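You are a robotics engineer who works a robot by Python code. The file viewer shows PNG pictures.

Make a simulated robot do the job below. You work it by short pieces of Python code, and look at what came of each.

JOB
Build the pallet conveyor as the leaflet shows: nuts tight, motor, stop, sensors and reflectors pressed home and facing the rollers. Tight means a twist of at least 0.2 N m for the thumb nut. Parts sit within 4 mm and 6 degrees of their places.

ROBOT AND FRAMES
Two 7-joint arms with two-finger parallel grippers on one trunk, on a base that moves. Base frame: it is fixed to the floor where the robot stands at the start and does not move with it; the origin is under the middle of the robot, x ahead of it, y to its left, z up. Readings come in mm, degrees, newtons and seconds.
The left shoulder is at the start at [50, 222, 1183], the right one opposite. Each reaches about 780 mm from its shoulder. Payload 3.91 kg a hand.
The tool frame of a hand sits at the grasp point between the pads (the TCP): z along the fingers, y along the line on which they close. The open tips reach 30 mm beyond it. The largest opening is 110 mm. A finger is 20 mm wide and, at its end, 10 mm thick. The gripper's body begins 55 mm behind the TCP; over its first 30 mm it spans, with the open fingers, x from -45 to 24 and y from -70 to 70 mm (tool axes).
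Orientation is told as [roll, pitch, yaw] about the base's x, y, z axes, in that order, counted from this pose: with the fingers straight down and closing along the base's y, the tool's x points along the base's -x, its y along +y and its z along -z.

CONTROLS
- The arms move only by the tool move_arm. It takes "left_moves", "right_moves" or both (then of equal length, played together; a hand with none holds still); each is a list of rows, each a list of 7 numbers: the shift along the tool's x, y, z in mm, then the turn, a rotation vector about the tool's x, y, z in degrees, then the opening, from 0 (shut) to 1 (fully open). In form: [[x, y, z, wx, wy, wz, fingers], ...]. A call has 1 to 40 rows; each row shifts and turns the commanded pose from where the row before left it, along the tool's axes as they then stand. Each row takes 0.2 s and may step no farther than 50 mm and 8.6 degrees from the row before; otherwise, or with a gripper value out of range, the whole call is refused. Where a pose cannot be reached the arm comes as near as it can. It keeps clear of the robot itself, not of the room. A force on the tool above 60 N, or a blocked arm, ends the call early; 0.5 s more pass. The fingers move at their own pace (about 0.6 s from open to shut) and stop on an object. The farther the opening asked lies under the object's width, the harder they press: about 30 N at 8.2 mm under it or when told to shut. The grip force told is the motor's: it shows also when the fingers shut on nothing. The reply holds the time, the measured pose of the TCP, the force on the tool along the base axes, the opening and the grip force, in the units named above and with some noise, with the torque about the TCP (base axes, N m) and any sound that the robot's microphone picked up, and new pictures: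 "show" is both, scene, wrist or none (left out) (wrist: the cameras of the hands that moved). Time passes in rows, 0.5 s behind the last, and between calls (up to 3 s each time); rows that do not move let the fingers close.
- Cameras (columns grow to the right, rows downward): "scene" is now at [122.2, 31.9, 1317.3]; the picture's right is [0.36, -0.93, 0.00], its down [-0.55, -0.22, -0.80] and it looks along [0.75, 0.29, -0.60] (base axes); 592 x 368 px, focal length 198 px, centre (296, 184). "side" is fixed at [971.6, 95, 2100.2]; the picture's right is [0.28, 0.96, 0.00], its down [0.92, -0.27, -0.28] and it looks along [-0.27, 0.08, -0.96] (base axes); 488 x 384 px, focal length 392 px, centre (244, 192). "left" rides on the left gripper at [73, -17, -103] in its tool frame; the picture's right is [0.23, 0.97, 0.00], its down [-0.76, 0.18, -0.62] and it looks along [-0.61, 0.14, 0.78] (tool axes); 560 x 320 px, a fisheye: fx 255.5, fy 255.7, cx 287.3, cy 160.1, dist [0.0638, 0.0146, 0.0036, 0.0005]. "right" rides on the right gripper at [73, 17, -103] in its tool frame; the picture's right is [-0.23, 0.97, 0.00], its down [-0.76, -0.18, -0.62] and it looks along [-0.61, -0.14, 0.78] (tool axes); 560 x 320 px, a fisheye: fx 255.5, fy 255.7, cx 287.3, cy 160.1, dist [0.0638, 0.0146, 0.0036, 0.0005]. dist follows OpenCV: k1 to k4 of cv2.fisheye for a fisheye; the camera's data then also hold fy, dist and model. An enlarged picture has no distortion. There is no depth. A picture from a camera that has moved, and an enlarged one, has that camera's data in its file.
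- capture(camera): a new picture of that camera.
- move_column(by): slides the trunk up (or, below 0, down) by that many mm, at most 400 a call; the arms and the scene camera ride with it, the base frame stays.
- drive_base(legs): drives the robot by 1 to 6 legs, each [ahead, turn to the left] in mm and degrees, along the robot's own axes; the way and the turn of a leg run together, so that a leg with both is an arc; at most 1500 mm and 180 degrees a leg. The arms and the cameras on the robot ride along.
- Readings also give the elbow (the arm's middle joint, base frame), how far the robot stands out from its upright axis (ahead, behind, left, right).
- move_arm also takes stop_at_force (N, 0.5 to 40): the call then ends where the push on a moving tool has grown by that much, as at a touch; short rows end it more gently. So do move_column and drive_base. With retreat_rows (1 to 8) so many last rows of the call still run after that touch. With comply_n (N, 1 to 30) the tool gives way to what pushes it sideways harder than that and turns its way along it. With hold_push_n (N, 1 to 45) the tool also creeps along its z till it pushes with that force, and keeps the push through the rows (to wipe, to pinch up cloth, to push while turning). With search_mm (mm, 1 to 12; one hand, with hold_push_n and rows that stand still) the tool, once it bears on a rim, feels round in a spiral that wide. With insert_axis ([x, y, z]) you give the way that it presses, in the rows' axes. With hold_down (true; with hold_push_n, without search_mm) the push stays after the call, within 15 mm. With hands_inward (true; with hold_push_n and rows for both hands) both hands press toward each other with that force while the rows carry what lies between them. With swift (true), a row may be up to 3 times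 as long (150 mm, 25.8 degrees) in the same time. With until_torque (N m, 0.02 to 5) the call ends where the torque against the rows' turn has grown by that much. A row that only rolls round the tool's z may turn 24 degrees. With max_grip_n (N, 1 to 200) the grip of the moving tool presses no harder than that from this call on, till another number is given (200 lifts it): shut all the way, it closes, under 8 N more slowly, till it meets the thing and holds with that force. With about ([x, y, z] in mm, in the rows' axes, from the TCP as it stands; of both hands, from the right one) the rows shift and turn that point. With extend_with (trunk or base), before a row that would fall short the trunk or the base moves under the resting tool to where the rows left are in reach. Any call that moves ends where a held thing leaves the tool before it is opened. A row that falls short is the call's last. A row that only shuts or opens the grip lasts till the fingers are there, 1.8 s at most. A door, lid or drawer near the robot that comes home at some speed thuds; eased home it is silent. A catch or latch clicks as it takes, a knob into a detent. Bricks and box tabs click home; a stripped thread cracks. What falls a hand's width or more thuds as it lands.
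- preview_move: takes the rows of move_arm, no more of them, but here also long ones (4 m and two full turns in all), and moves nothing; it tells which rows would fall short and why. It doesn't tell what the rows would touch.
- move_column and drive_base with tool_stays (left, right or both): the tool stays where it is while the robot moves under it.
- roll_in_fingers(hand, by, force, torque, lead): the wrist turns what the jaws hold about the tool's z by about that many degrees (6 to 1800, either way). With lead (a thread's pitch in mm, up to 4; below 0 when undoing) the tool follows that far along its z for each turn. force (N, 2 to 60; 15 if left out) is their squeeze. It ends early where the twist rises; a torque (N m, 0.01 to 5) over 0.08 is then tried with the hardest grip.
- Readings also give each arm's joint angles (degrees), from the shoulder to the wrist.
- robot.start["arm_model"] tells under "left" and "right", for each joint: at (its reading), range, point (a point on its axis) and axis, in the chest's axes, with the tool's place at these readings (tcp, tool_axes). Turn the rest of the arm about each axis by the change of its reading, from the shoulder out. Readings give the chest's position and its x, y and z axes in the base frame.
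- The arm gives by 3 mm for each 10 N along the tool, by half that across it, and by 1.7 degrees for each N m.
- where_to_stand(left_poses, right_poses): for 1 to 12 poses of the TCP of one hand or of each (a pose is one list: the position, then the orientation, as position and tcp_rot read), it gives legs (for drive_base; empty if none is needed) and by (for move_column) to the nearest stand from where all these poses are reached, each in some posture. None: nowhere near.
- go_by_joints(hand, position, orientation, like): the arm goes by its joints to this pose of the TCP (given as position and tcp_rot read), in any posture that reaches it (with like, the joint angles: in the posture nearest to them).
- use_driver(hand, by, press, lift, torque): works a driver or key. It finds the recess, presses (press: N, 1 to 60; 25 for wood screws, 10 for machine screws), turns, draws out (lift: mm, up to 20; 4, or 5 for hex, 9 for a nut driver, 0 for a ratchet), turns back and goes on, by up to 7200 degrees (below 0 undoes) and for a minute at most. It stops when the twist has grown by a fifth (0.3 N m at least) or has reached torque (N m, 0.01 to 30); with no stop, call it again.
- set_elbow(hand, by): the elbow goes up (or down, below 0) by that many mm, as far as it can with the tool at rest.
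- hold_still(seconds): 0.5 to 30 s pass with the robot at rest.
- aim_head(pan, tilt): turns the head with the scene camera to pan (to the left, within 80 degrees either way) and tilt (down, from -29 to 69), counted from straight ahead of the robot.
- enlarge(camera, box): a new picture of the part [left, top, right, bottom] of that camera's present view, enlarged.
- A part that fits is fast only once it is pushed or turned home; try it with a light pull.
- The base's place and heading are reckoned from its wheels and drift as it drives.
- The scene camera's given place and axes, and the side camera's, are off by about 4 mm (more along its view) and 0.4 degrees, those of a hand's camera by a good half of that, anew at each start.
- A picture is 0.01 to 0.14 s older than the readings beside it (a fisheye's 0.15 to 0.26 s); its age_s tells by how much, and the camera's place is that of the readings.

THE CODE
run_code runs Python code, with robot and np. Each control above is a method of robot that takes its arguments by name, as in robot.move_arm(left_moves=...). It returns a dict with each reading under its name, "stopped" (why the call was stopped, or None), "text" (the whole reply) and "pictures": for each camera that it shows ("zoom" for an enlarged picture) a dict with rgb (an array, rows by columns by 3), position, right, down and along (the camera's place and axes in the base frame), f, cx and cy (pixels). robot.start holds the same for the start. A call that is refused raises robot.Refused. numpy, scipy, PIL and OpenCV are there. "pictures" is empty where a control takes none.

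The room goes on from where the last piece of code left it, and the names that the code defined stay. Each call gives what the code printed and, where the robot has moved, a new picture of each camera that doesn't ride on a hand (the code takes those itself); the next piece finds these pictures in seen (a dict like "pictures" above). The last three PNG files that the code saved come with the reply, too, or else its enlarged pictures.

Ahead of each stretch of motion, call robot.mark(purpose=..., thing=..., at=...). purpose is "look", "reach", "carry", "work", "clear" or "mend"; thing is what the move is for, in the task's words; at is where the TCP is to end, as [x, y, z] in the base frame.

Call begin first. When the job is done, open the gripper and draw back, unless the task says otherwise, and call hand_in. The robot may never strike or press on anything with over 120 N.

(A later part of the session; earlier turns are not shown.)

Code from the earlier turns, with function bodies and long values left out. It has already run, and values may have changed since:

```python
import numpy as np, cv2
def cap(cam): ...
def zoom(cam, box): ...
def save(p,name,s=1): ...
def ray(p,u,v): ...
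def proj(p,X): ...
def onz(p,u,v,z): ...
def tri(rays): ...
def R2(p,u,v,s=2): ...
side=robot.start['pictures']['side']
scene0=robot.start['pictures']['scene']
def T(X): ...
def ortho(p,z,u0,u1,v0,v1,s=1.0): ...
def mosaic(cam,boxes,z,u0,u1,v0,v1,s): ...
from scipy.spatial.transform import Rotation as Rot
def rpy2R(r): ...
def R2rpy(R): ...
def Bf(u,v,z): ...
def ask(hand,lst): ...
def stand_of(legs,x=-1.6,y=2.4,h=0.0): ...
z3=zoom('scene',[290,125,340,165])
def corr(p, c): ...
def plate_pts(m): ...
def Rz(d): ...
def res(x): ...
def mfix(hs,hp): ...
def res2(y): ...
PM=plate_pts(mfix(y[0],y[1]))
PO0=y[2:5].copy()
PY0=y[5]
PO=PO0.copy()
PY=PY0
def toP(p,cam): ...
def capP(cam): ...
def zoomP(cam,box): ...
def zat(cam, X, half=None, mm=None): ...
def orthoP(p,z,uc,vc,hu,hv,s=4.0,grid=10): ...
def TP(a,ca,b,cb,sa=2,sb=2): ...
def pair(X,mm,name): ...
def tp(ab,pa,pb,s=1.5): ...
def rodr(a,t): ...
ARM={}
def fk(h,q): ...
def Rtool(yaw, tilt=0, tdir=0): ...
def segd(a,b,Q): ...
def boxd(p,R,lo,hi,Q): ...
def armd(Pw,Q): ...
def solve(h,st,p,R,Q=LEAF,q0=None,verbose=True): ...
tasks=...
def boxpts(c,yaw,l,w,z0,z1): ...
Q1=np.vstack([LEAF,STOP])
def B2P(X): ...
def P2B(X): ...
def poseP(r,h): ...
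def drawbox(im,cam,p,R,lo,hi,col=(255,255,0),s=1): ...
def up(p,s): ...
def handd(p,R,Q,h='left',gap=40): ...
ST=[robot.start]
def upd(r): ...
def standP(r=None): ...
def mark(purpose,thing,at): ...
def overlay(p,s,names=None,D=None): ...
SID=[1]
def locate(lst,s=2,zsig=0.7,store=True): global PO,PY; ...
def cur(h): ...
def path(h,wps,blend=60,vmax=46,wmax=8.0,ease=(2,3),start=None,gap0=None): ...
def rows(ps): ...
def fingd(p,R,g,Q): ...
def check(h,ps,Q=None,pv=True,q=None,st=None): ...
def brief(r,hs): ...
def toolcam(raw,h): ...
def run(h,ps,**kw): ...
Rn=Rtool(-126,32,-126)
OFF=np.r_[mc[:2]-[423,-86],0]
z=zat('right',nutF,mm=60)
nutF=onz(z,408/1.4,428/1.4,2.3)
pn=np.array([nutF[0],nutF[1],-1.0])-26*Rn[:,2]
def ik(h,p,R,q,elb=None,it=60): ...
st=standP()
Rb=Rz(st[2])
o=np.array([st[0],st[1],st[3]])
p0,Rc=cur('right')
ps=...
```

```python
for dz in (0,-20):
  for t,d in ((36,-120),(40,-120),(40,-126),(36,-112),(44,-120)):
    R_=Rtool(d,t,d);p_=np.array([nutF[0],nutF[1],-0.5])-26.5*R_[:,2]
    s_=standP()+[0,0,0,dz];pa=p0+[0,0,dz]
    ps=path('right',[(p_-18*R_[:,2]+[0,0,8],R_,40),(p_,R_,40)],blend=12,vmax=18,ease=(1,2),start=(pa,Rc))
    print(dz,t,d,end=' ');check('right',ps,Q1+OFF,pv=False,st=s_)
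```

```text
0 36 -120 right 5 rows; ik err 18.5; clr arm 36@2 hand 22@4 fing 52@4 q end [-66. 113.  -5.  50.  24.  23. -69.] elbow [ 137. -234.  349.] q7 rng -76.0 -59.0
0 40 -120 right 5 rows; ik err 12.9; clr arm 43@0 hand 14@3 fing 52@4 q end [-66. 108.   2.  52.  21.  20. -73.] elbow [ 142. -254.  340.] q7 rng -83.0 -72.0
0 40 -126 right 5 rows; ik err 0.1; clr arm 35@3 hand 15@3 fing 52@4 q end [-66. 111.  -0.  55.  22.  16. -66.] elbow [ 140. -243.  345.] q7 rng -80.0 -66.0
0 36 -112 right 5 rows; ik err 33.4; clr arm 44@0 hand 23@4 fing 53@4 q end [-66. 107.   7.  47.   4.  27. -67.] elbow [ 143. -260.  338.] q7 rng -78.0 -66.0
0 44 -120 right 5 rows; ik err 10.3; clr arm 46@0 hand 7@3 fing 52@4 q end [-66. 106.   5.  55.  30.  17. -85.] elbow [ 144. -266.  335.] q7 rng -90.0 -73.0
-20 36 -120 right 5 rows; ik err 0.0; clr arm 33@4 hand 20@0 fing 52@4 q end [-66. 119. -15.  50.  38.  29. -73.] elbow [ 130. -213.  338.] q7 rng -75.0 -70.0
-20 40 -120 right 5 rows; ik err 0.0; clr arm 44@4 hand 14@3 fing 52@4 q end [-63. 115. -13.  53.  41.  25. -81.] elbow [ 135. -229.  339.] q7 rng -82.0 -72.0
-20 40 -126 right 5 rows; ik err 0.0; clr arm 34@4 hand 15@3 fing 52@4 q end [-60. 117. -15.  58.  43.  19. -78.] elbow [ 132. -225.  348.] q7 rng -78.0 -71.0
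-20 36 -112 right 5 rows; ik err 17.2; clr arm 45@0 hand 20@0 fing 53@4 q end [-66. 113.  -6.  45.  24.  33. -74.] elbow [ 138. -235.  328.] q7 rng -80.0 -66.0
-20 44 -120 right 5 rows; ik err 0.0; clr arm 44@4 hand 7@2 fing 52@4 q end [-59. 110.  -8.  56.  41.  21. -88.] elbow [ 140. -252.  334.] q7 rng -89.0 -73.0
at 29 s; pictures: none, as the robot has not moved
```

```python
r=upd(robot.move_column(by=-22));brief(r,['right'])
Rn=Rtool(-121,37,-121);pn=np.array([nutF[0],nutF[1],-0.8])-26*Rn[:,2]
ps=path('right',[(pn-18*Rn[:,2]+[0,0,6],Rn,40),(pn,Rn,40)],blend=12,vmax=18,ease=(1,2))
check('right',ps,Q1+OFF,pv=False)
pv=robot.preview_move(right_moves=rows(ps))['text'];print(pv)
if 'every row' in pv:
    r=run('right',ps)
    z=zat('right',nutF,mm=45);im=up(z,1.4)
    cv2.drawMarker(im,tuple((proj(z,nutF)*1.4).astype(int)),(255,0,0),cv2.MARKER_CROSS,9,1)
    save(im,'a.png')
```

```text
right at [401.8 -60.5  48.5]  err [  1.2   2.1 -23.2] [-0.14  0.31  0.01] F [ 0.6 -0.7  0.2] T [-0.02 -0.01  0.02] gap 42.8 grip 0.1 q [-53. 123. -33.  59.  41.  30. -68.] elb [ 121. -212.  379.]
t 30.1 stand [-379.  -315.7   80.7  297.8] stopped None
right 5 rows; ik err 0.0; clr arm 34@4 hand 19@0 fing 52@4 q end [-65. 119. -17.  52.  42.  28. -76.] elbow [ 130. -212.  340.] q7 rng -76.0 -70.0
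every row is in reach
right at [406.7 -24.6  17.9]  err [ 1.2 -0.3 -2.1] [ 0.13  0.02 -0.04] F [0.1 0.1 0. ] T [-0.02  0.03  0.02] gap 40.0 grip 0.2 q [-66. 118. -15.  51.  41.  28. -75.] elb [ 130. -214.  339.]
t 31.5 stand [-379.  -315.7   80.7  297.8] stopped None right joints allow a turn about the tool's z of: [250.0, -130.0]
at 32 s; pictures: scene, side, a.png
```

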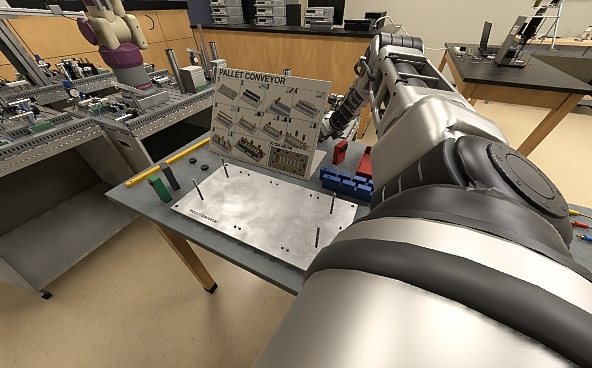

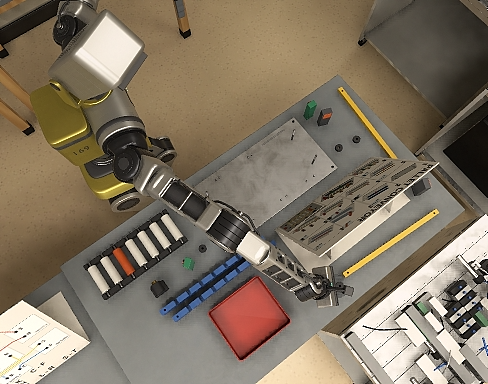

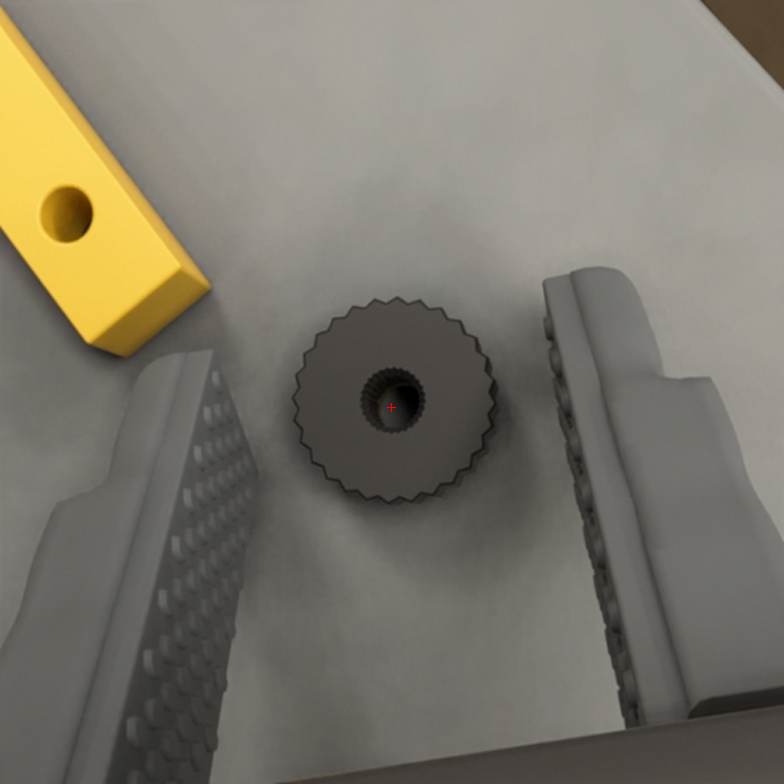

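```python
sv=(PO,PY);PO,PY=PO0,PY0
print('tray corner',tri([ray(toP(z3,'scene'),896/2,590/2),ray(toP(side,'side'),256,274.5)]))
PO,PY=sv
TRAY=np.array([[u,v,22] for u in np.linspace(230,398,15) for v in (-199,-384)]+[[u,v,22] for u in (230,398) for v in np.linspace(-199,-384,15)])
RAILS=np.array([[u,v,33] for u in (150,167,184,200) for v in np.linspace(-94,-494,60)])
Q3=np.vstack([Q1,TRAY,RAILS])+OFF*0.7
best=[]
for d in (-90,-100,-110):
  for u in (236,242):
    for v in (-115,-130,-145):
        R_=Rtool(d,37,d);p_=np.array([u,v,-2.9])-26*R_[:,2]
        best.append((round(min(handd(p_,R_,Q3,'right',36),fingd(p_,R_,36,Q3)),1),d,u,v,round(handd(p_,R_,Q3,'right',36))))
print(sorted(best)[::-1][:6])
```

```text
tray corner (array([ 234.49, -199.41,   25.07]), [1.8087852791856804, 1.808785279185652])
[(np.float64(13.1), -90, 242, -145, 13), (np.float64(8.8), -90, 242, -130, 13), (np.float64(8.0), -90, 236, -115, 12), (np.float64(8.0), -90, 236, -130, 13), (np.float64(8.0), -90, 236, -145, 13), (np.float64(7.9), -100, 242, -130, 10)]
at 32 s; pictures: none, as the robot has not moved
```

```python
STUDS=np.array([[a*55,b*175,z] for a in (-1,1) for b in (-1,1) for z in np.linspace(0,77,9)])
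SENS2=boxpts((87.2,-346.1),-52,28,20,-12,74)
Q3=np.vstack([Q1+OFF*.7,TRAY+[0,0,3],RAILS,STUDS,SENS2])
pg,Rg=cur('right')
r=run('right',[(pg,Rg,40),(pg,Rg,0)])
pg,Rg=cur('right')
Rd=Rz(6)@Rg; tip=np.array([92,-35,0])+[0,0,(pg+26*Rg[:,2])[2]+12+1.5]; pd=tip-26*Rd[:,2]
ps=path('right',[(pg+[4,-30,60],Rg,0),([385,-130,125],Rg,0),([250,-190,135],Rd,0),(pd+[0,-15,70],Rd,0),(pd+[0,0,12],Rd,0)],blend=[25,60,80,35],vmax=40,ease=(2,3))
check('right',ps,Q3,pv=True)
```

```text
right at [406.5 -24.5  18.2]  err [-0.2  0.1  0.3] [ 0.17 -0.1   0.  ] F [0.6 0.1 0.2] T [-0.01 -0.04 -0.04] gap 24.9 grip 29.8 q [-66. 118. -15.  51.  41.  28. -75.] elb [ 130. -214.  339.]
t 32.1 stand [-379.  -315.7   80.7  297.8] stopped None right joints allow a turn about the tool's z of: [250.0, -130.0]
right 17 rows; ik err 0.0; clr arm 38@0 hand 22@0 fing 35@5 q end [ 27. 106. -62. 135.  28. -42. -95.] elbow [ 132. -370.  360.] q7 rng -106.0 -75.0
every row is in reach
at 32 s; pictures: scene, side
```

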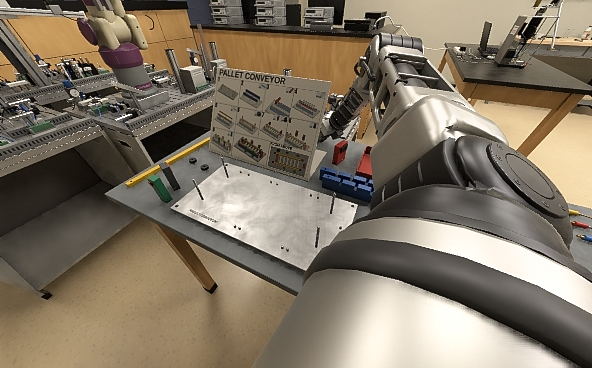

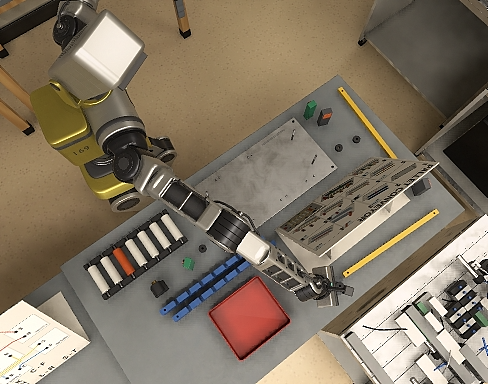

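```python
mark('carry','thumb nut',pd)
r=run('right',ps)
z=zat('right',[92,-35,10],mm=80);save(overlay(z,1.4),'a.png')
```

```text
right at [ 84.  -49.9  43.9]  err [-1.3 -0.6  0.2] [-0.31  0.06 -0.06] F [ 0.8  0.1 -0.4] T [-0.02  0.04  0.01] gap 24.9 grip 29.4 q [ 26. 106. -61. 135.  29. -42. -95.] elb [ 132. -368.  361.]
t 36.0 stand [-379.  -315.7   80.7  297.6] stopped None right joints allow a turn about the tool's z of: [280.0, -160.0]
at 36 s; pictures: scene, side, a.png
```

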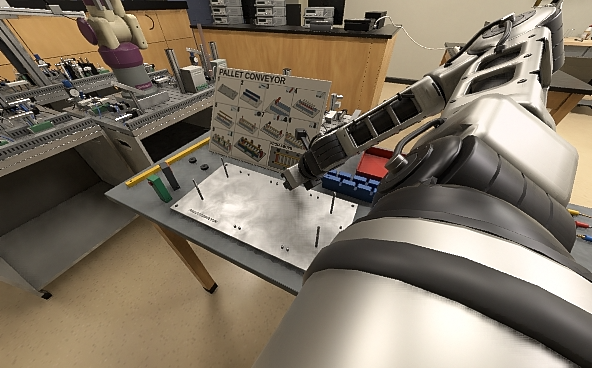

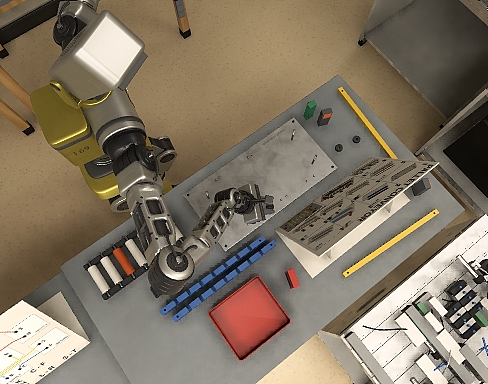

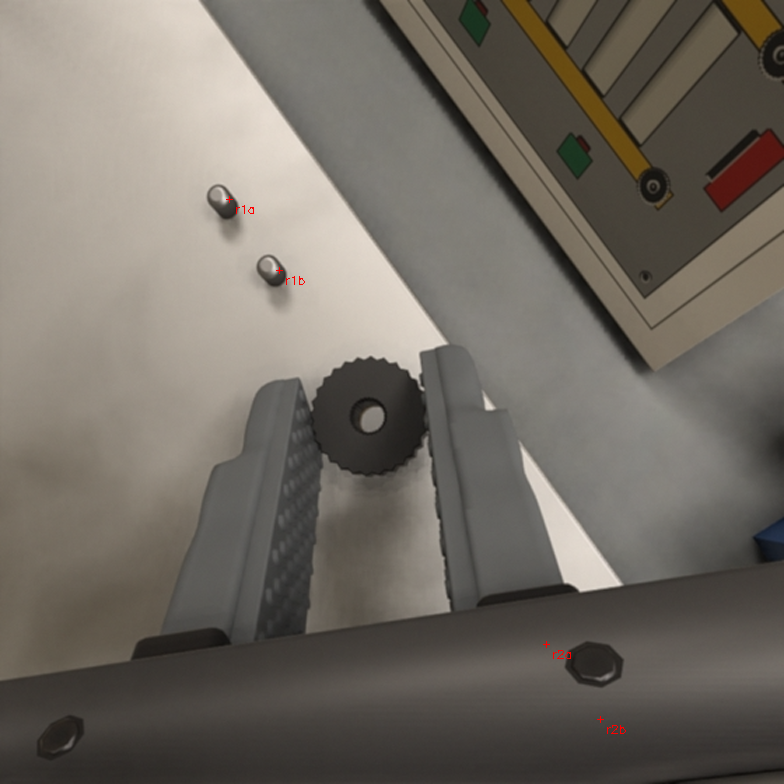

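```python
p0,Rc=cur('right')
ps=path('right',[(p0+[0,0,-17],Rc,0)],vmax=4,ease=(0,0))
r=run('right',ps,stop_at_force=2.5)
now=zoom('scene',[0,0,230,143]);save(now,'a.png',2)
now2=zoom('scene',[0,120,230,320]);save(now2,'b.png',2)
```

```text
right at [ 84.4 -49.1  30.8]  err [0.4 0.8 3.9] [-0.  -0.   0.1] F [-0.2 -0.4  1.2] T [ 0.02  0.02 -0.04] gap 24.9 grip 30.0 q [ 26. 104. -63. 134.  26. -42. -93.] elb [ 134. -366.  352.]
t 37.7 stand [-379.  -315.7   80.7  297.5] stopped stopped in row 5 (right hand): the force on the tool changed by as much as was asked; the commanded pose now lies on the row's line, as far along as the tool got right joints allow a turn about the tool's z of: [280.0, -160.0] stopped in row 5 (right hand): the force on the tool changed by as much as was asked; the commanded pose now lies on the row's line, as far along as the tool got
at 38 s; pictures: scene, side, a.png, b.png
```

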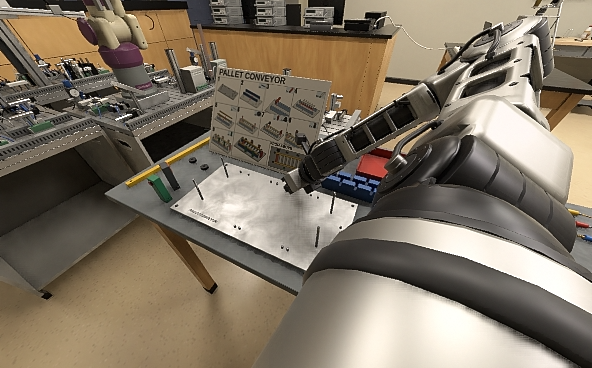

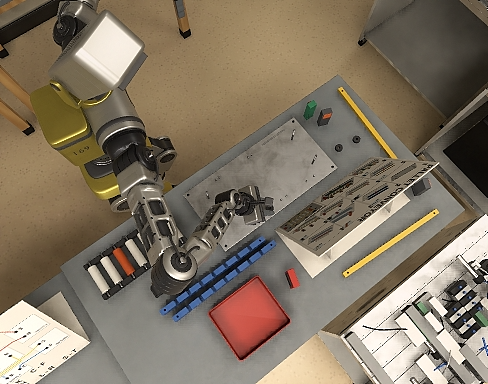

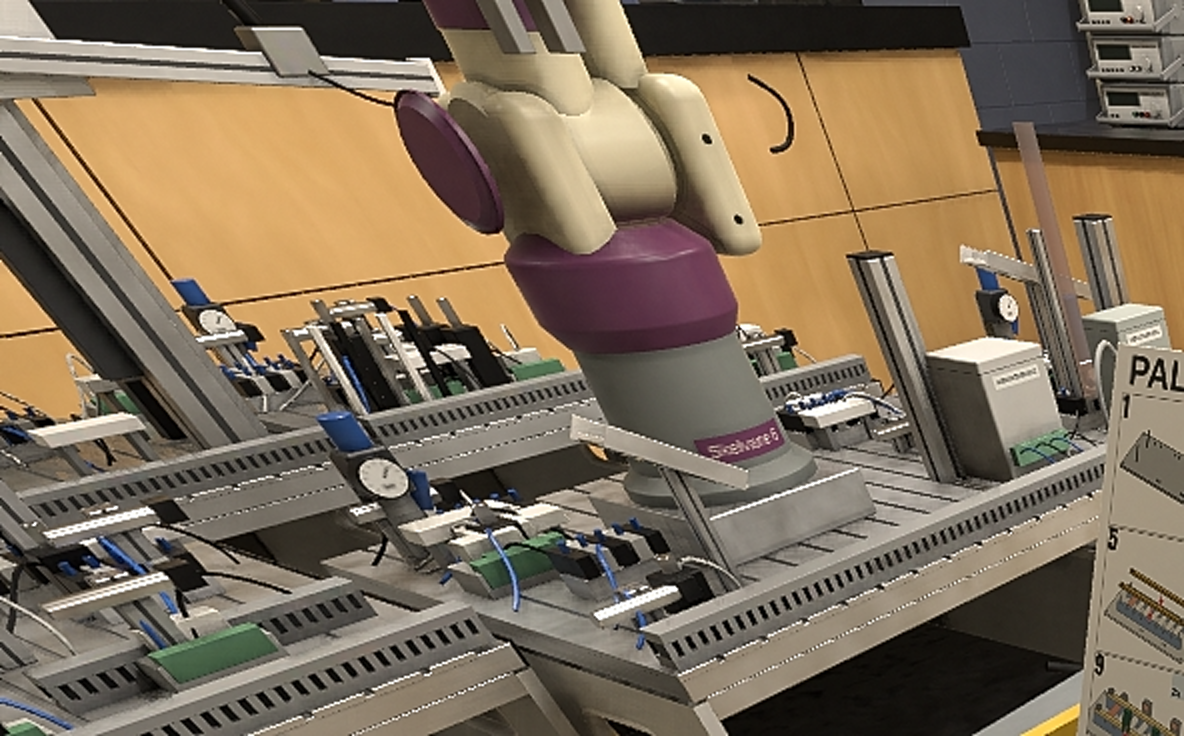

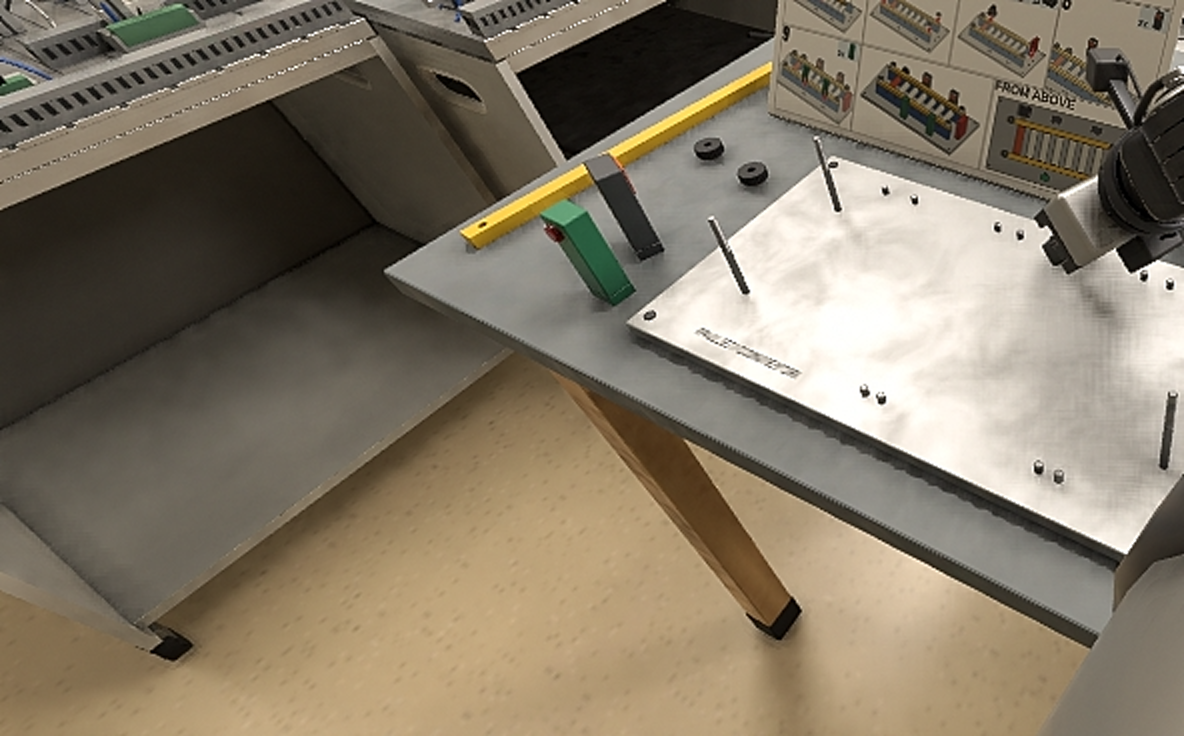

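```python
N=toP(now,'scene');N2=toP(now2,'scene')
sv=(PO,PY);PO,PY=PO0,PY0;S0=toP(scene0,'scene');PO,PY=sv
for nm,a,b in [('cart2 corner',(693,702),(225,428)),('post top',(870,256),(262,146)),('box top front',(1005,347),(355,208)),('arm base',(860,470),(275,282))]:
    print(nm,*tri([ray(N,a[0]/2,a[1]/2),ray(S0,b[0]/2/1.472,40+b[1]/2/1.472)]))
print('arm base centre',onz(N,720/2,480/2,-20),'cart1 edge',onz(N,515/2,645/2,-85),onz(N2,0,160/2,-85),'caster',onz(N2,175/2,655/2,-860),'table leg',onz(N2,778/2,635/2,-860))
o,d=ray(N,540/2,45/2);print('model gripper ray',[ (o+d*t).round(0) for t in (1000,1200,1400,1600)])
p0,Rc=cur('right');st=standP()
def chest(st,x,y,z): return np.r_[st[:2]+Rz(st[2])[:2,:2]@[x,y],st[3]+z]
pt=chest(st,360,-150,-30)
for yw in (st[2]-180,st[2]-90):
    ps=[(p0,Rc,0),(p0,Rc,40)]+path('right',[(p0-30*Rc[:,2]+[0,0,30],Rc,40),([-20,-10,170],Rtool(yw*.3-115*.7,10,-115),40),(pt,Rtool(yw),40)],blend=[25,80],gap0=40)[1:]
    check('right',ps,Q3)
```

```text
cart2 corner [ 210.19  978.8  -114.69] [4.112895408079992, 4.112895408079933]
post top [ 758.14 1189.33  191.06] [1.475315917172787, 1.4753159171726875]
box top front [ 953.39 1231.02   29.01] [19.711239984431995, 19.71123998443194]
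arm base [ 653.08 1227.43  -49.55] [6.22946401837364, 6.229464018373433]
arm base centre [ 502.25 1282.1   -20.  ] cart1 edge [ 175.44 1198.35  -85.  ] [-217.87 1194.93  -85.  ] caster [-550.02 1258.02 -860.  ] table leg [-114.91  409.21 -860.  ]
model gripper ray [array([187., 639., 406.]), array([283., 815., 404.]), array([380., 990., 402.]), array([ 476., 1165.,  399.])]
right 12 rows; ik err 0.0; clr arm 61@0 hand 31@0 fing 39@0 q end [  96.   40.  -64.  113.  107. -115. -102.] elbow [ 61. -96. 331.] q7 rng -122.0 -93.0
every row is in reach
right 19 rows; ik err 65.4; clr arm 61@0 hand 31@0 fing 39@0 q end [ -66.  141.   98.  121.  112. -103. -172.] elbow [  55. -112.  399.] q7 rng -172.0 -93.0
right hand would fall short: row 15, 16, 17, 18 (row 15: joint 6, 7 at its end (1 is at the shoulder); short by 18.0 mm and 8.0 degrees; another posture of the arm reaches the last pose; with extend_with the robot looks for a place from which the rows are in reach)
at 38 s; pictures: scene, side
```

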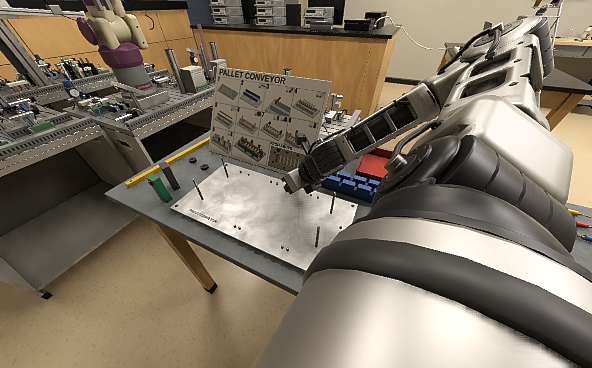

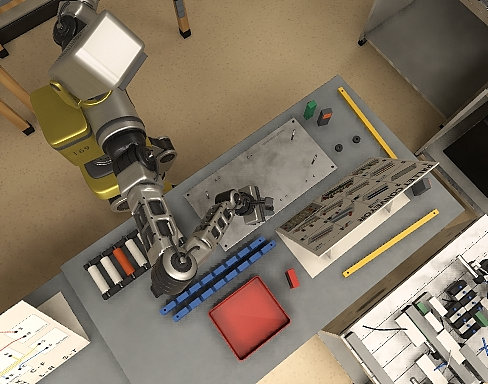

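```python
print('portal base',onz(N,215/2,440/2,-85))
pt=chest(st,335,-135,-15);yw=st[2]+90-360
ps=[(p0,Rc,0),(p0,Rc,40)]+path('right',[(p0-30*Rc[:,2]+[0,0,30],Rc,40),([-20,-20,180],Rtool(-145,8,-115),34),(pt,Rtool(yw),26)],blend=[25,80],gap0=40)[1:]
check('right',ps,Q3,pv=False)
pv=robot.preview_move(right_moves=rows(ps))['text'];print(pv)
if 'every row' in pv:
    mark('clear','thumb nut',pt)
    r=run('right',ps);print(r['stands out'])
```

```text
portal base [ 398.32 2430.47  -85.  ]
right 16 rows; ik err 0.0; clr arm 61@0 hand 31@0 fing 39@0 q end [ 100.   38.  -64.  116.  112. -114.   -6.] elbow [ 54. -92. 347.] q7 rng -101.0 -6.0
every row is in reach
right at [-190.6   -9.   282. ]  err [ 1.  -2.1 -0.5] [ 0.08 -0.11 -0.1 ] F [1.  0.2 0.3] T [ 0.02 -0.01  0.01] gap 26.1 grip 0.0 q [ 111.   41.  -77.  116.  116. -106.  -10.] elb [  64. -117.  387.]
t 41.8 stand [-379.  -315.7   80.7  297.8] stopped None right joints allow a turn about the tool's z of: [220.0, -160.0]
[392.0, 293.0, 505.0, 468.0]
at 42 s; pictures: scene, side
```

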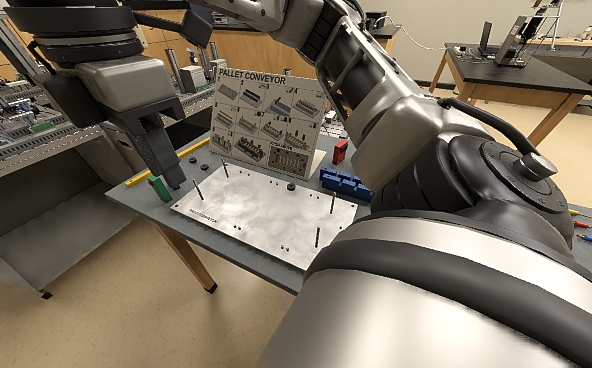

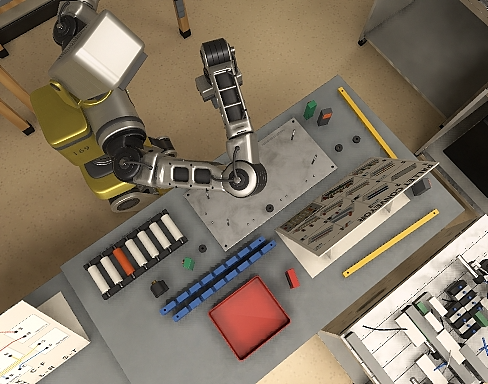

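```python
mark('look','strip',[412,208,20])
r=upd(robot.aim_head(pan=0,tilt=25))
p=capP('scene');im=up(p,2)
def draw3(im,p,s,P3,col=(255,0,0)):
    P3=np.array(P3,float)
    for a,b in zip(P3[:-1],P3[1:]):
        X=np.array([a+(b-a)*t for t in np.linspace(0,1,20)]);ok=(X-p['position'])@p['along']>30
        q=proj(p,X[ok])*s
        for c,d in zip(q[:-1],q[1:]): cv2.line(im,tuple(c.astype(int)),tuple(d.astype(int)),col,1)
draw3(im,p,2,[[-560,1200,-85],[180,1200,-85]]);draw3(im,p,2,[[-560,1360,325],[180,1360,325]],(0,255,255))
save(im,'a.png');H1=p
```

```text
at 43 s; pictures: scene, side, a.png
```

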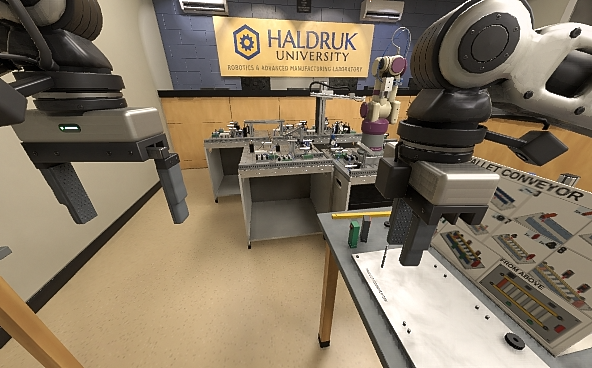

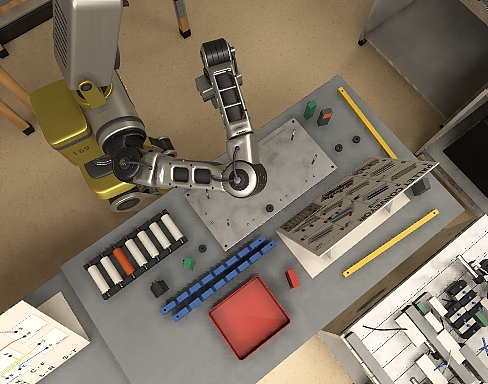

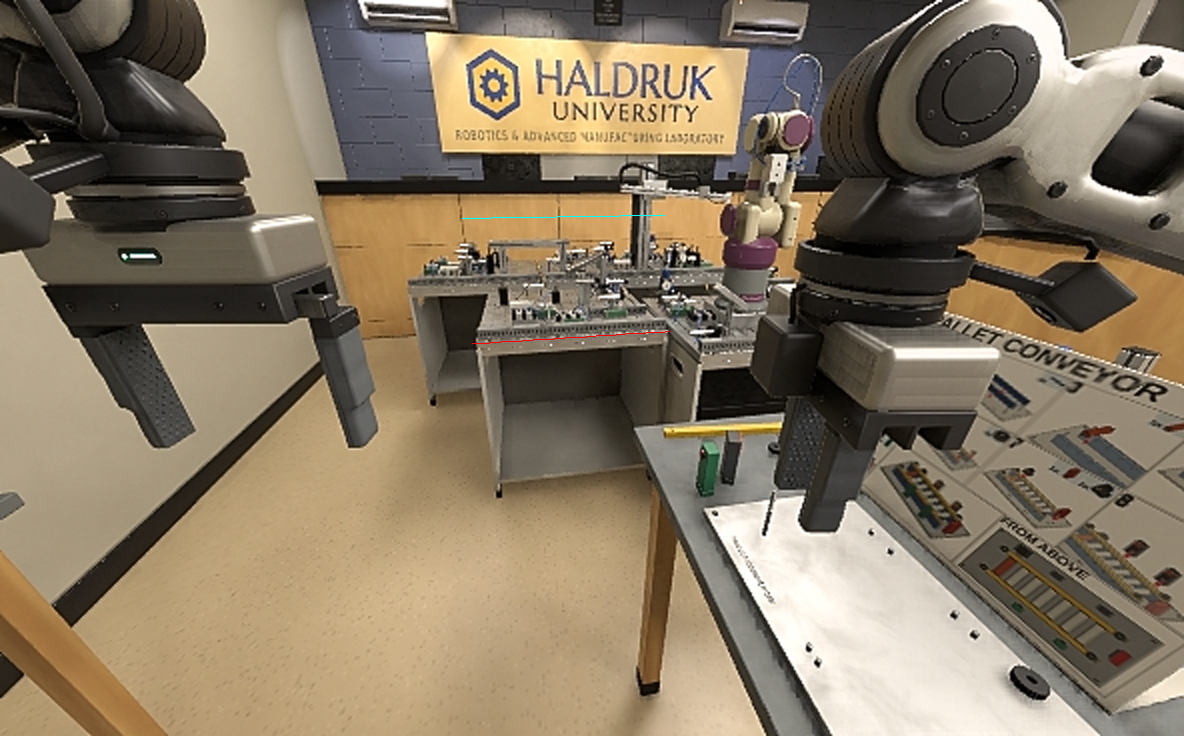

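```python
Hz1=zoomP('scene',[340,20,440,160]);save(Hz1,'b.png',1.5)
mark('reach','strip',[412,208,20])
r=upd(robot.move_column(by=42))
r=upd(robot.drive_base(legs=[[0,14.0],[980,0],[225,-98]]));brief(r,[]);print(r['stands out'])
p=capP('scene');save(overlay(p,2),'a.png')
```

```text
t 54.8 stand [-327.5  798.5   -2.9  339.3] stopped None cut short: leg 3
[392.0, 293.0, 505.0, 468.0]
at 55 s; pictures: scene, side, b.png, a.png
```

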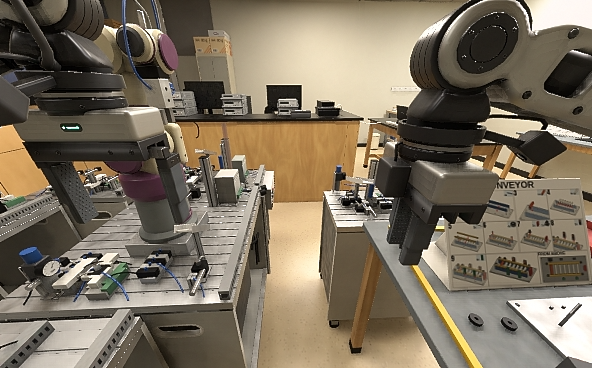

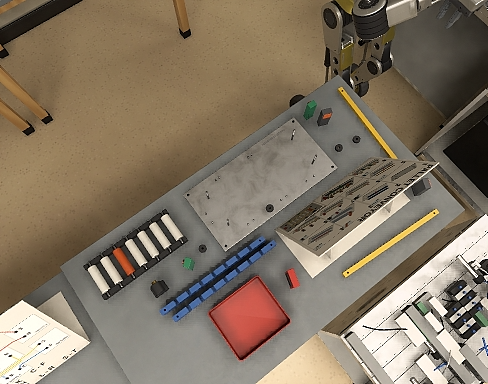

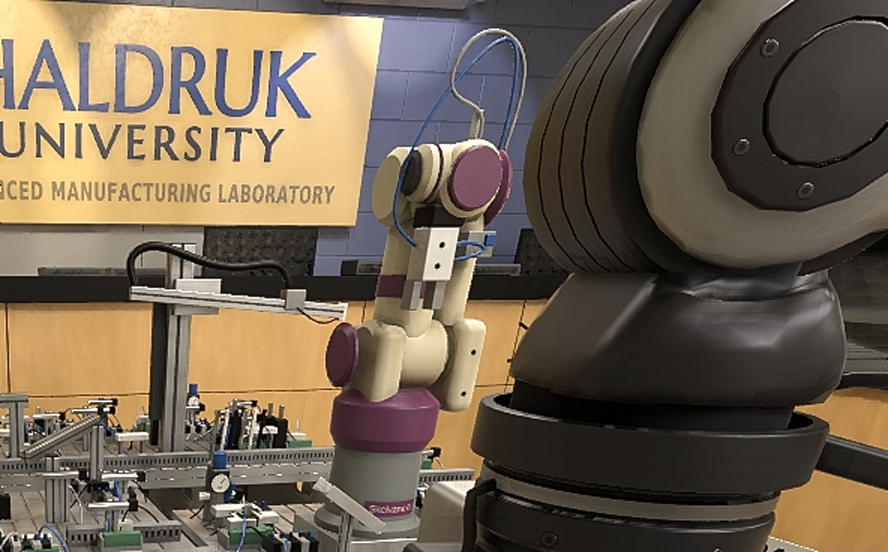

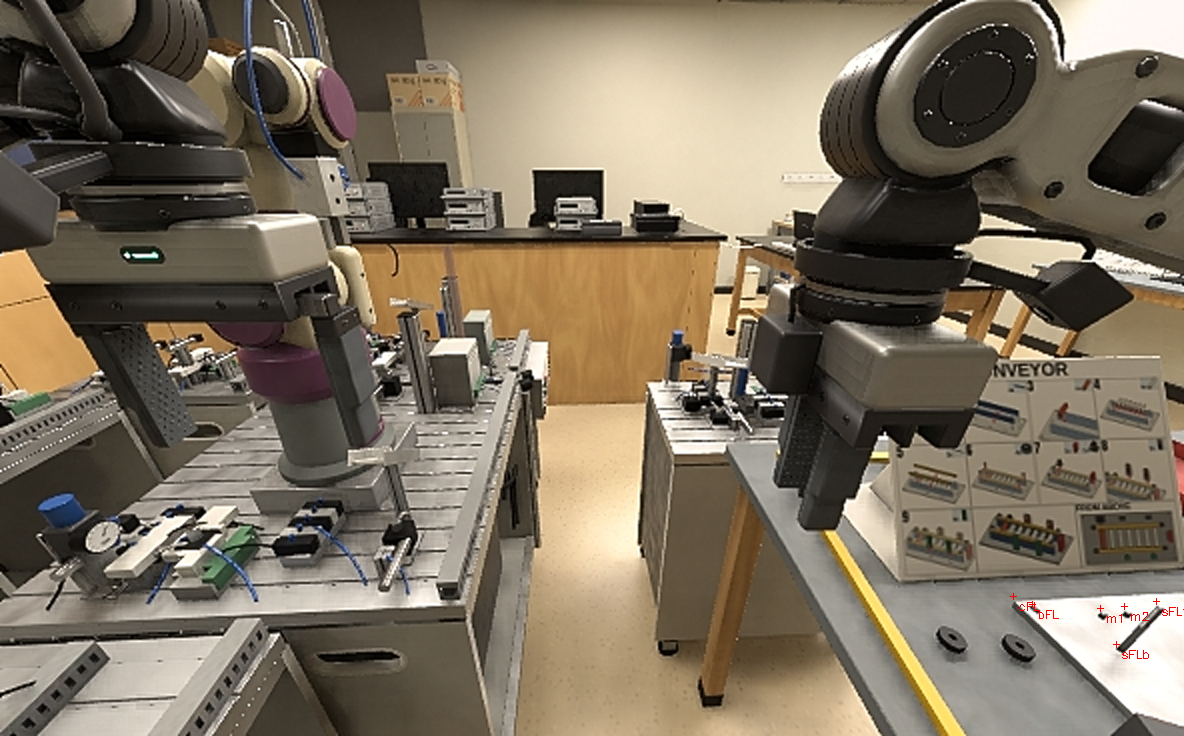

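```python
print(r['text'])
SID[0]=2
raw=zoom('scene',[490,280,592,368]);save(overlay(toP(raw,'scene'),2),'a.png');A_=raw
Hz2raw=zoom('scene',[90,0,230,150]);save(Hz2raw,'b.png',1.5)
```

```text
time: 54.8
left_position: [222.9, 1191.3, 1229.8]
left_tcp_rot: [-0.1, 0.0, 19.9]
left_ft_force: [-0.4, -0.6, 0.4]
left_torque: [-0.01, -0.03, 0.0]
left_finger_gap: 109.7
left_finger_force: 0.0
left_joint angles: [113.0, 50.1, -73.5, 110.1, -62.0, 115.4, -111.3]
left_elbow: [41.8, 1372.4, 1285.7]
right_position: [327.1, 864.8, 1188.3]
right_tcp_rot: [-0.2, 0.0, 110.0]
right_ft_force: [0.6, 0.8, 0.4]
right_torque: [0.01, 0.01, 0.0]
right_finger_gap: 26.1
right_finger_force: 0.0
right_joint angles: [110.7, 41.4, -77.3, 116.2, 116.4, -105.9, -9.8]
right_elbow: [359.8, 592.0, 1289.9]
trunk travel left (down, up): [-445.0, 38.0]
robot x, y, heading: [-32.1, 874.7, 20.0]
stands out: [392.0, 293.0, 505.0, 468.0]
chest position: [-34.1, 879.2, 1202.7]
chest axes: [[0.9401, 0.3409, 0.0001], [-0.3409, 0.9401, 0.0], [-0.0002, 0.0, 1.0]]
head pan, tilt: [0.0, 24.9]
cut short: leg 3
at 55 s; pictures: a.png, b.png
```

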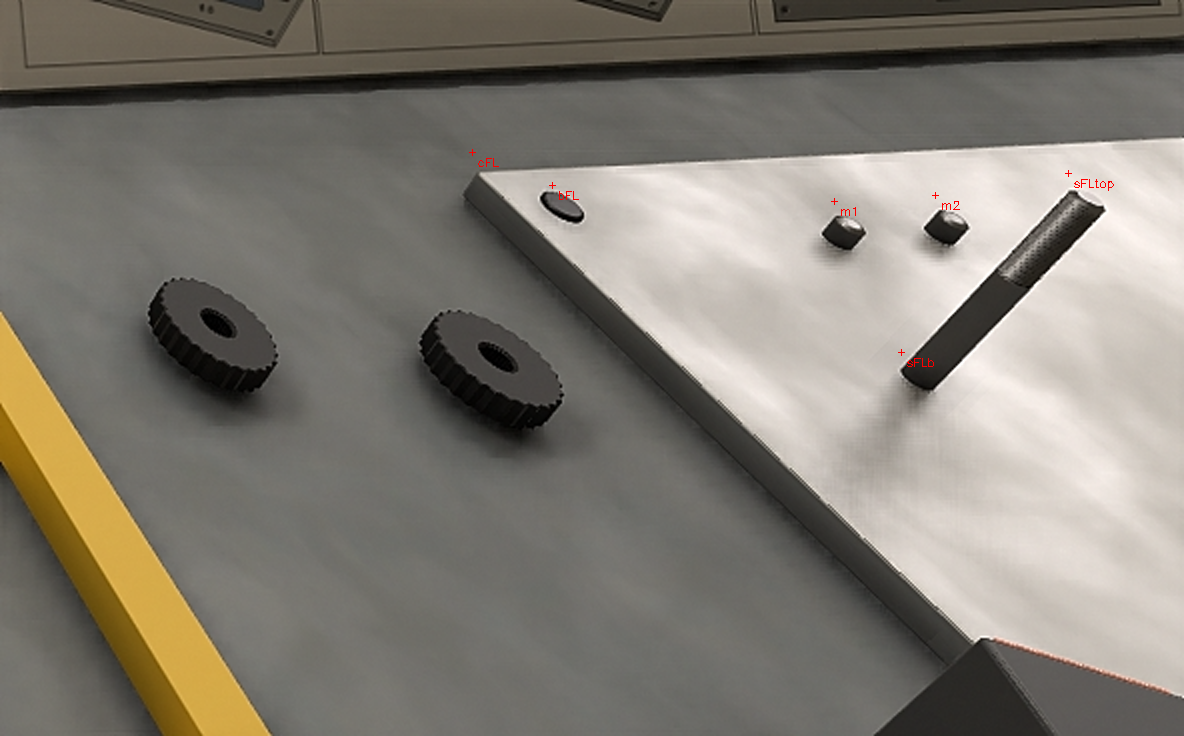

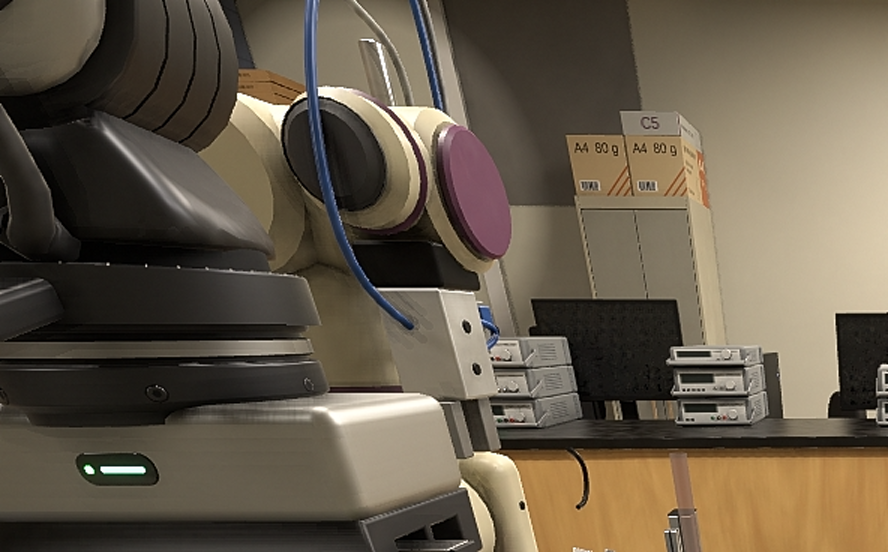

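```python
PM.update(nutL1=np.array([64.87,285.52,2.3]),nutL2=np.array([77.28,354.69,2.3]),leafTR=np.array([305.46,-63.46,253.46]))
locate([(k,'scene',A_,u,v) for k,u,v in [('cFL',479,173),('bFL',563,206),('m1',850,224),('m2',953,219),('sFLtop',1089,199),('sFLb',917,380),('nutL1',498,357),('nutL2',218,323)]],store=False)
print(standP())
Hz2=toP(Hz2raw,'scene')
for nm,a,b in [('screw up',(441,244),(466,327)),('screw low',(438,266),(476,369)),('purple disc',(478,177),(476,192)),('black disc',(411,172),(336,152))]:
    print(nm,*tri([ray(Hz1,a[0]/1.5,a[1]/1.5),ray(Hz2,b[0]/1.5,b[1]/1.5)]))
p=capP('scene');print('cart2 corner',onz(p,466/2,600/2,-100),'cab corner',onz(p,673/2,455/2,-100))
for stt in ([20,690,-75,339],[-10,690,-75,339],[-20,680,-65,339]):
    print(stt)
    for k in ('refl','strip'): solve('left',stt,*tasks[k])
    R=Rtool(-90,20,90);solve('left',stt,[-15,368,62],R)
```

```text
plate [570.42 268.53 864.13  22.48] change [-9.85  1.95  0.72 -0.42] rms px 0.38 max 1.04
[-324.91  790.52   -2.48  338.57]
screw up [ 475.19 1139.04  491.67] [0.7138926178470354, 0.7138926178470573]
screw low [ 478.25 1141.27  460.02] [0.01755245822798021, 0.017552458227888878]
purple disc [ 507.87 1122.54  585.96] [0.2759936635200877, 0.2759936635200029]
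black disc [ 415.6  1162.5   594.99] [0.14160472941831728, 0.14160472941843177]
cart2 corner [ 223.35  966.23 -100.  ] cab corner [ 561.68  563.16 -100.  ]
[20, 690, -75, 339]
  hand clr 53 dist 290
    q [ 107.   66. -132.  129. -112.   47. -152.] elbow [539. 642. 365.] clr 63
    q [ 119.   60. -147.  129. -112.   39. -147.] elbow [530. 624. 400.] clr 63
    q [  25.   63.  -39.  129. -119.   78. -168.] elbow [518. 693. 213.] clr 63
  hand clr 54 dist 534
    q [  51.   16.  -25.   57. -150.  101.  172.] elbow [382. 492. 172.] clr 62
    q [  51.   16.  -25.   57. -150.  101.  172.] elbow [382. 492. 172.] clr 62
  hand clr 162 dist 387
    q [  76.   -6.  -99.  105. -125.   89.  -81.] elbow [272. 412. 264.] clr 5
    q [ 105.  -16. -119.  105. -105.   61.  -67.] elbow [222. 409. 404.] clr 120
    q [  57.   -5.  -86.  105. -141.  104.  -94.] elbow [267. 448. 180.] clr 31
[-10, 690, -75, 339]
  hand clr 53 dist 303
    q [ 115.   69. -141.  126. -107.   44. -160.] elbow [511. 659. 375.] clr 63
    q [ 120.   66. -147.  126. -106.   40. -159.] elbow [508. 651. 389.] clr 63
    q [  29.   70.  -43.  126. -114.   70. -172.] elbow [501. 704. 246.] clr 63
  hand clr 54 dist 544
    q [  56.   22.  -36.   52. -139.   96.  172.] elbow [379. 494. 194.] clr 55
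    q [  56.   22.  -36.   52. -139.   96.  172.] elbow [379. 494. 194.] clr 55
  hand clr 162 dist 367
    q [  76.   -0. -100.  110. -126.   89.  -82.] elbow [272. 415. 266.] clr 8
    q [ 106.  -11. -120.  110. -108.   60.  -67.] elbow [219. 409. 407.] clr 124
    q [  57.    1.  -85.  110. -141.  103.  -95.] elbow [267. 452. 179.] clr 35
[-20, 680, -65, 339]
  hand clr 53 dist 335
    q [  95.   60. -116.  118. -103.   50. -168.] elbow [497. 684. 344.] clr 63
    q [ 118.   47. -147.  118.  -96.   31. -164.] elbow [476. 644. 423.] clr 63
    q [  72.   62.  -90.  118. -107.   61. -172.] elbow [496. 702. 292.] clr 63
  hand clr 54 dist 576
    q [  81.   11. -107.   30.  -78.   73.  169.] elbow [360. 481. 289.] clr 30
    q [  87.    8. -131.   30.  -54.   68.  167.] elbow [352. 472. 309.] clr 25
    q [  71.   11.  -67.   30. -116.   83.  168.] elbow [355. 488. 251.] clr 29
  hand clr 162 dist 380
    q [  75.   -7. -100.  107. -126.   87.  -88.] elbow [273. 449. 261.] clr 38
    q [ 105.  -17. -118.  107. -107.   58.  -73.] elbow [223. 438. 404.] clr 130
    q [  56.   -6.  -87.  107. -141.  102. -102.] elbow [262. 486. 176.] clr 69
at 55 s; pictures: none, as the robot has not moved
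```

```python
mark('reach','reflector',[334,392,62])
r=upd(robot.drive_base(legs=[[190,0],[164,-47],[0,-28]]));brief(r,[])
r=upd(robot.aim_head(pan=10,tilt=42))
SID[0]=3
p=capP('scene');save(overlay(p,2),'a.png')
```

```text
t 62.4 stand [ -4.  739.4 -39.7 338.4] stopped stopped in leg 2: the robot was blocked (the scanner: something stands in the base's way); the commanded pose is now the measured one stops so far: 1 stopped in leg 2: the robot was blocked (the scanner: something stands in the base's way); the commanded pose is now the measured one
at 64 s; pictures: scene, side, a.png
```

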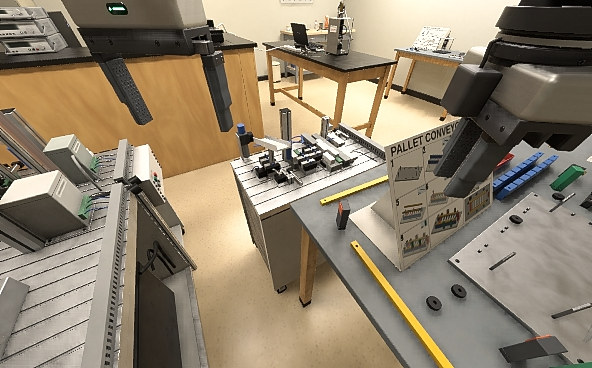

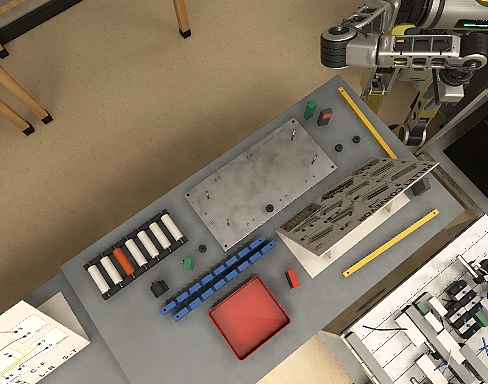

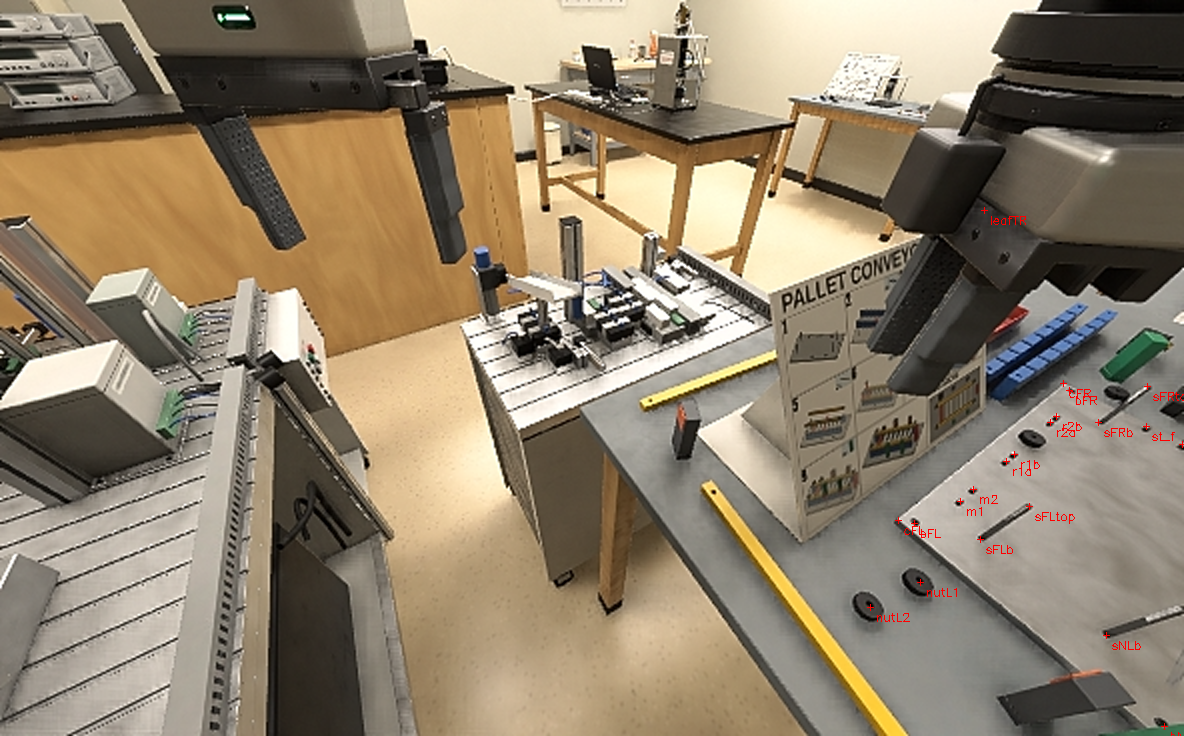

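```python
print(r['text'][-420:])
def poseB(p,R): return [float(x) for x in list(P2B(p))+list(R2rpy(Rz(PY)@R))]
def wts(h,lst):
    a=robot.where_to_stand(**{h+'_poses':[poseB(*x) for x in lst]})
    if a['legs'] is None: print(None);return
    st=standP();x,y,hd=stand_of(a['legs'],st[0],st[1],st[2]);print(a['legs'],a['by'],'->',np.round([x,y,hd]))
wts('left',[([412,207.6,20],Rtool(86))])
wts('left',[([412,207.6,20],Rtool(86)),tasks['refl']])
wts('left',[([415,260,20],Rtool(86))])
wts('left',[([410,150,20],Rtool(86))])
wts('left',[([410,100,20],Rtool(86))])
wts('right',[([-50,100,20],Rtool(86))])
wts('right',[([50,60,20],Rtool(86))])
save(zoom('side',[340,0,488,170]),'a.png',2)
```

```text
.1
right_finger_force: 0.0
right_joint angles: [110.7, 41.4, -77.2, 116.2, 116.4, -105.9, -9.8]
right_elbow: [423.7, 483.1, 1291.0]
trunk travel left (down, up): [-445.0, 38.0]
robot x, y, heading: [284.0, 950.2, -17.2]
stands out: [392.0, 293.0, 505.0, 468.0]
chest position: [283.9, 950.2, 1202.5]
chest axes: [[0.9548, -0.2974, 0.0], [0.2974, 0.9548, 0.0], [0.0, 0.0, 1.0]]
head pan, tilt: [9.9, 41.9]
stops so far: 1
[[-75.0, 0.0], [0.0, -90.0]] -100.0 -> [ -62.  787. -130.]
[[-75.0, 0.0], [0.0, -90.0]] -100.0 -> [ -62.  787. -130.]
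[[-75.0, 0.0], [0.0, -90.0]] -100.0 -> [ -62.  787. -130.]
[[0.0, -78.7], [764.9, 0.0], [0.0, 48.7]] -100.0 -> [-368.   66.  -70.]
[[0.0, -78.7], [764.9, 0.0], [0.0, 48.7]] -100.0 -> [-368.   66.  -70.]
[] 0.0 -> [ -4. 739. -40.]
[] -100.0 -> [ -4. 739. -40.]
at 64 s; pictures: scene, side, a.png
```

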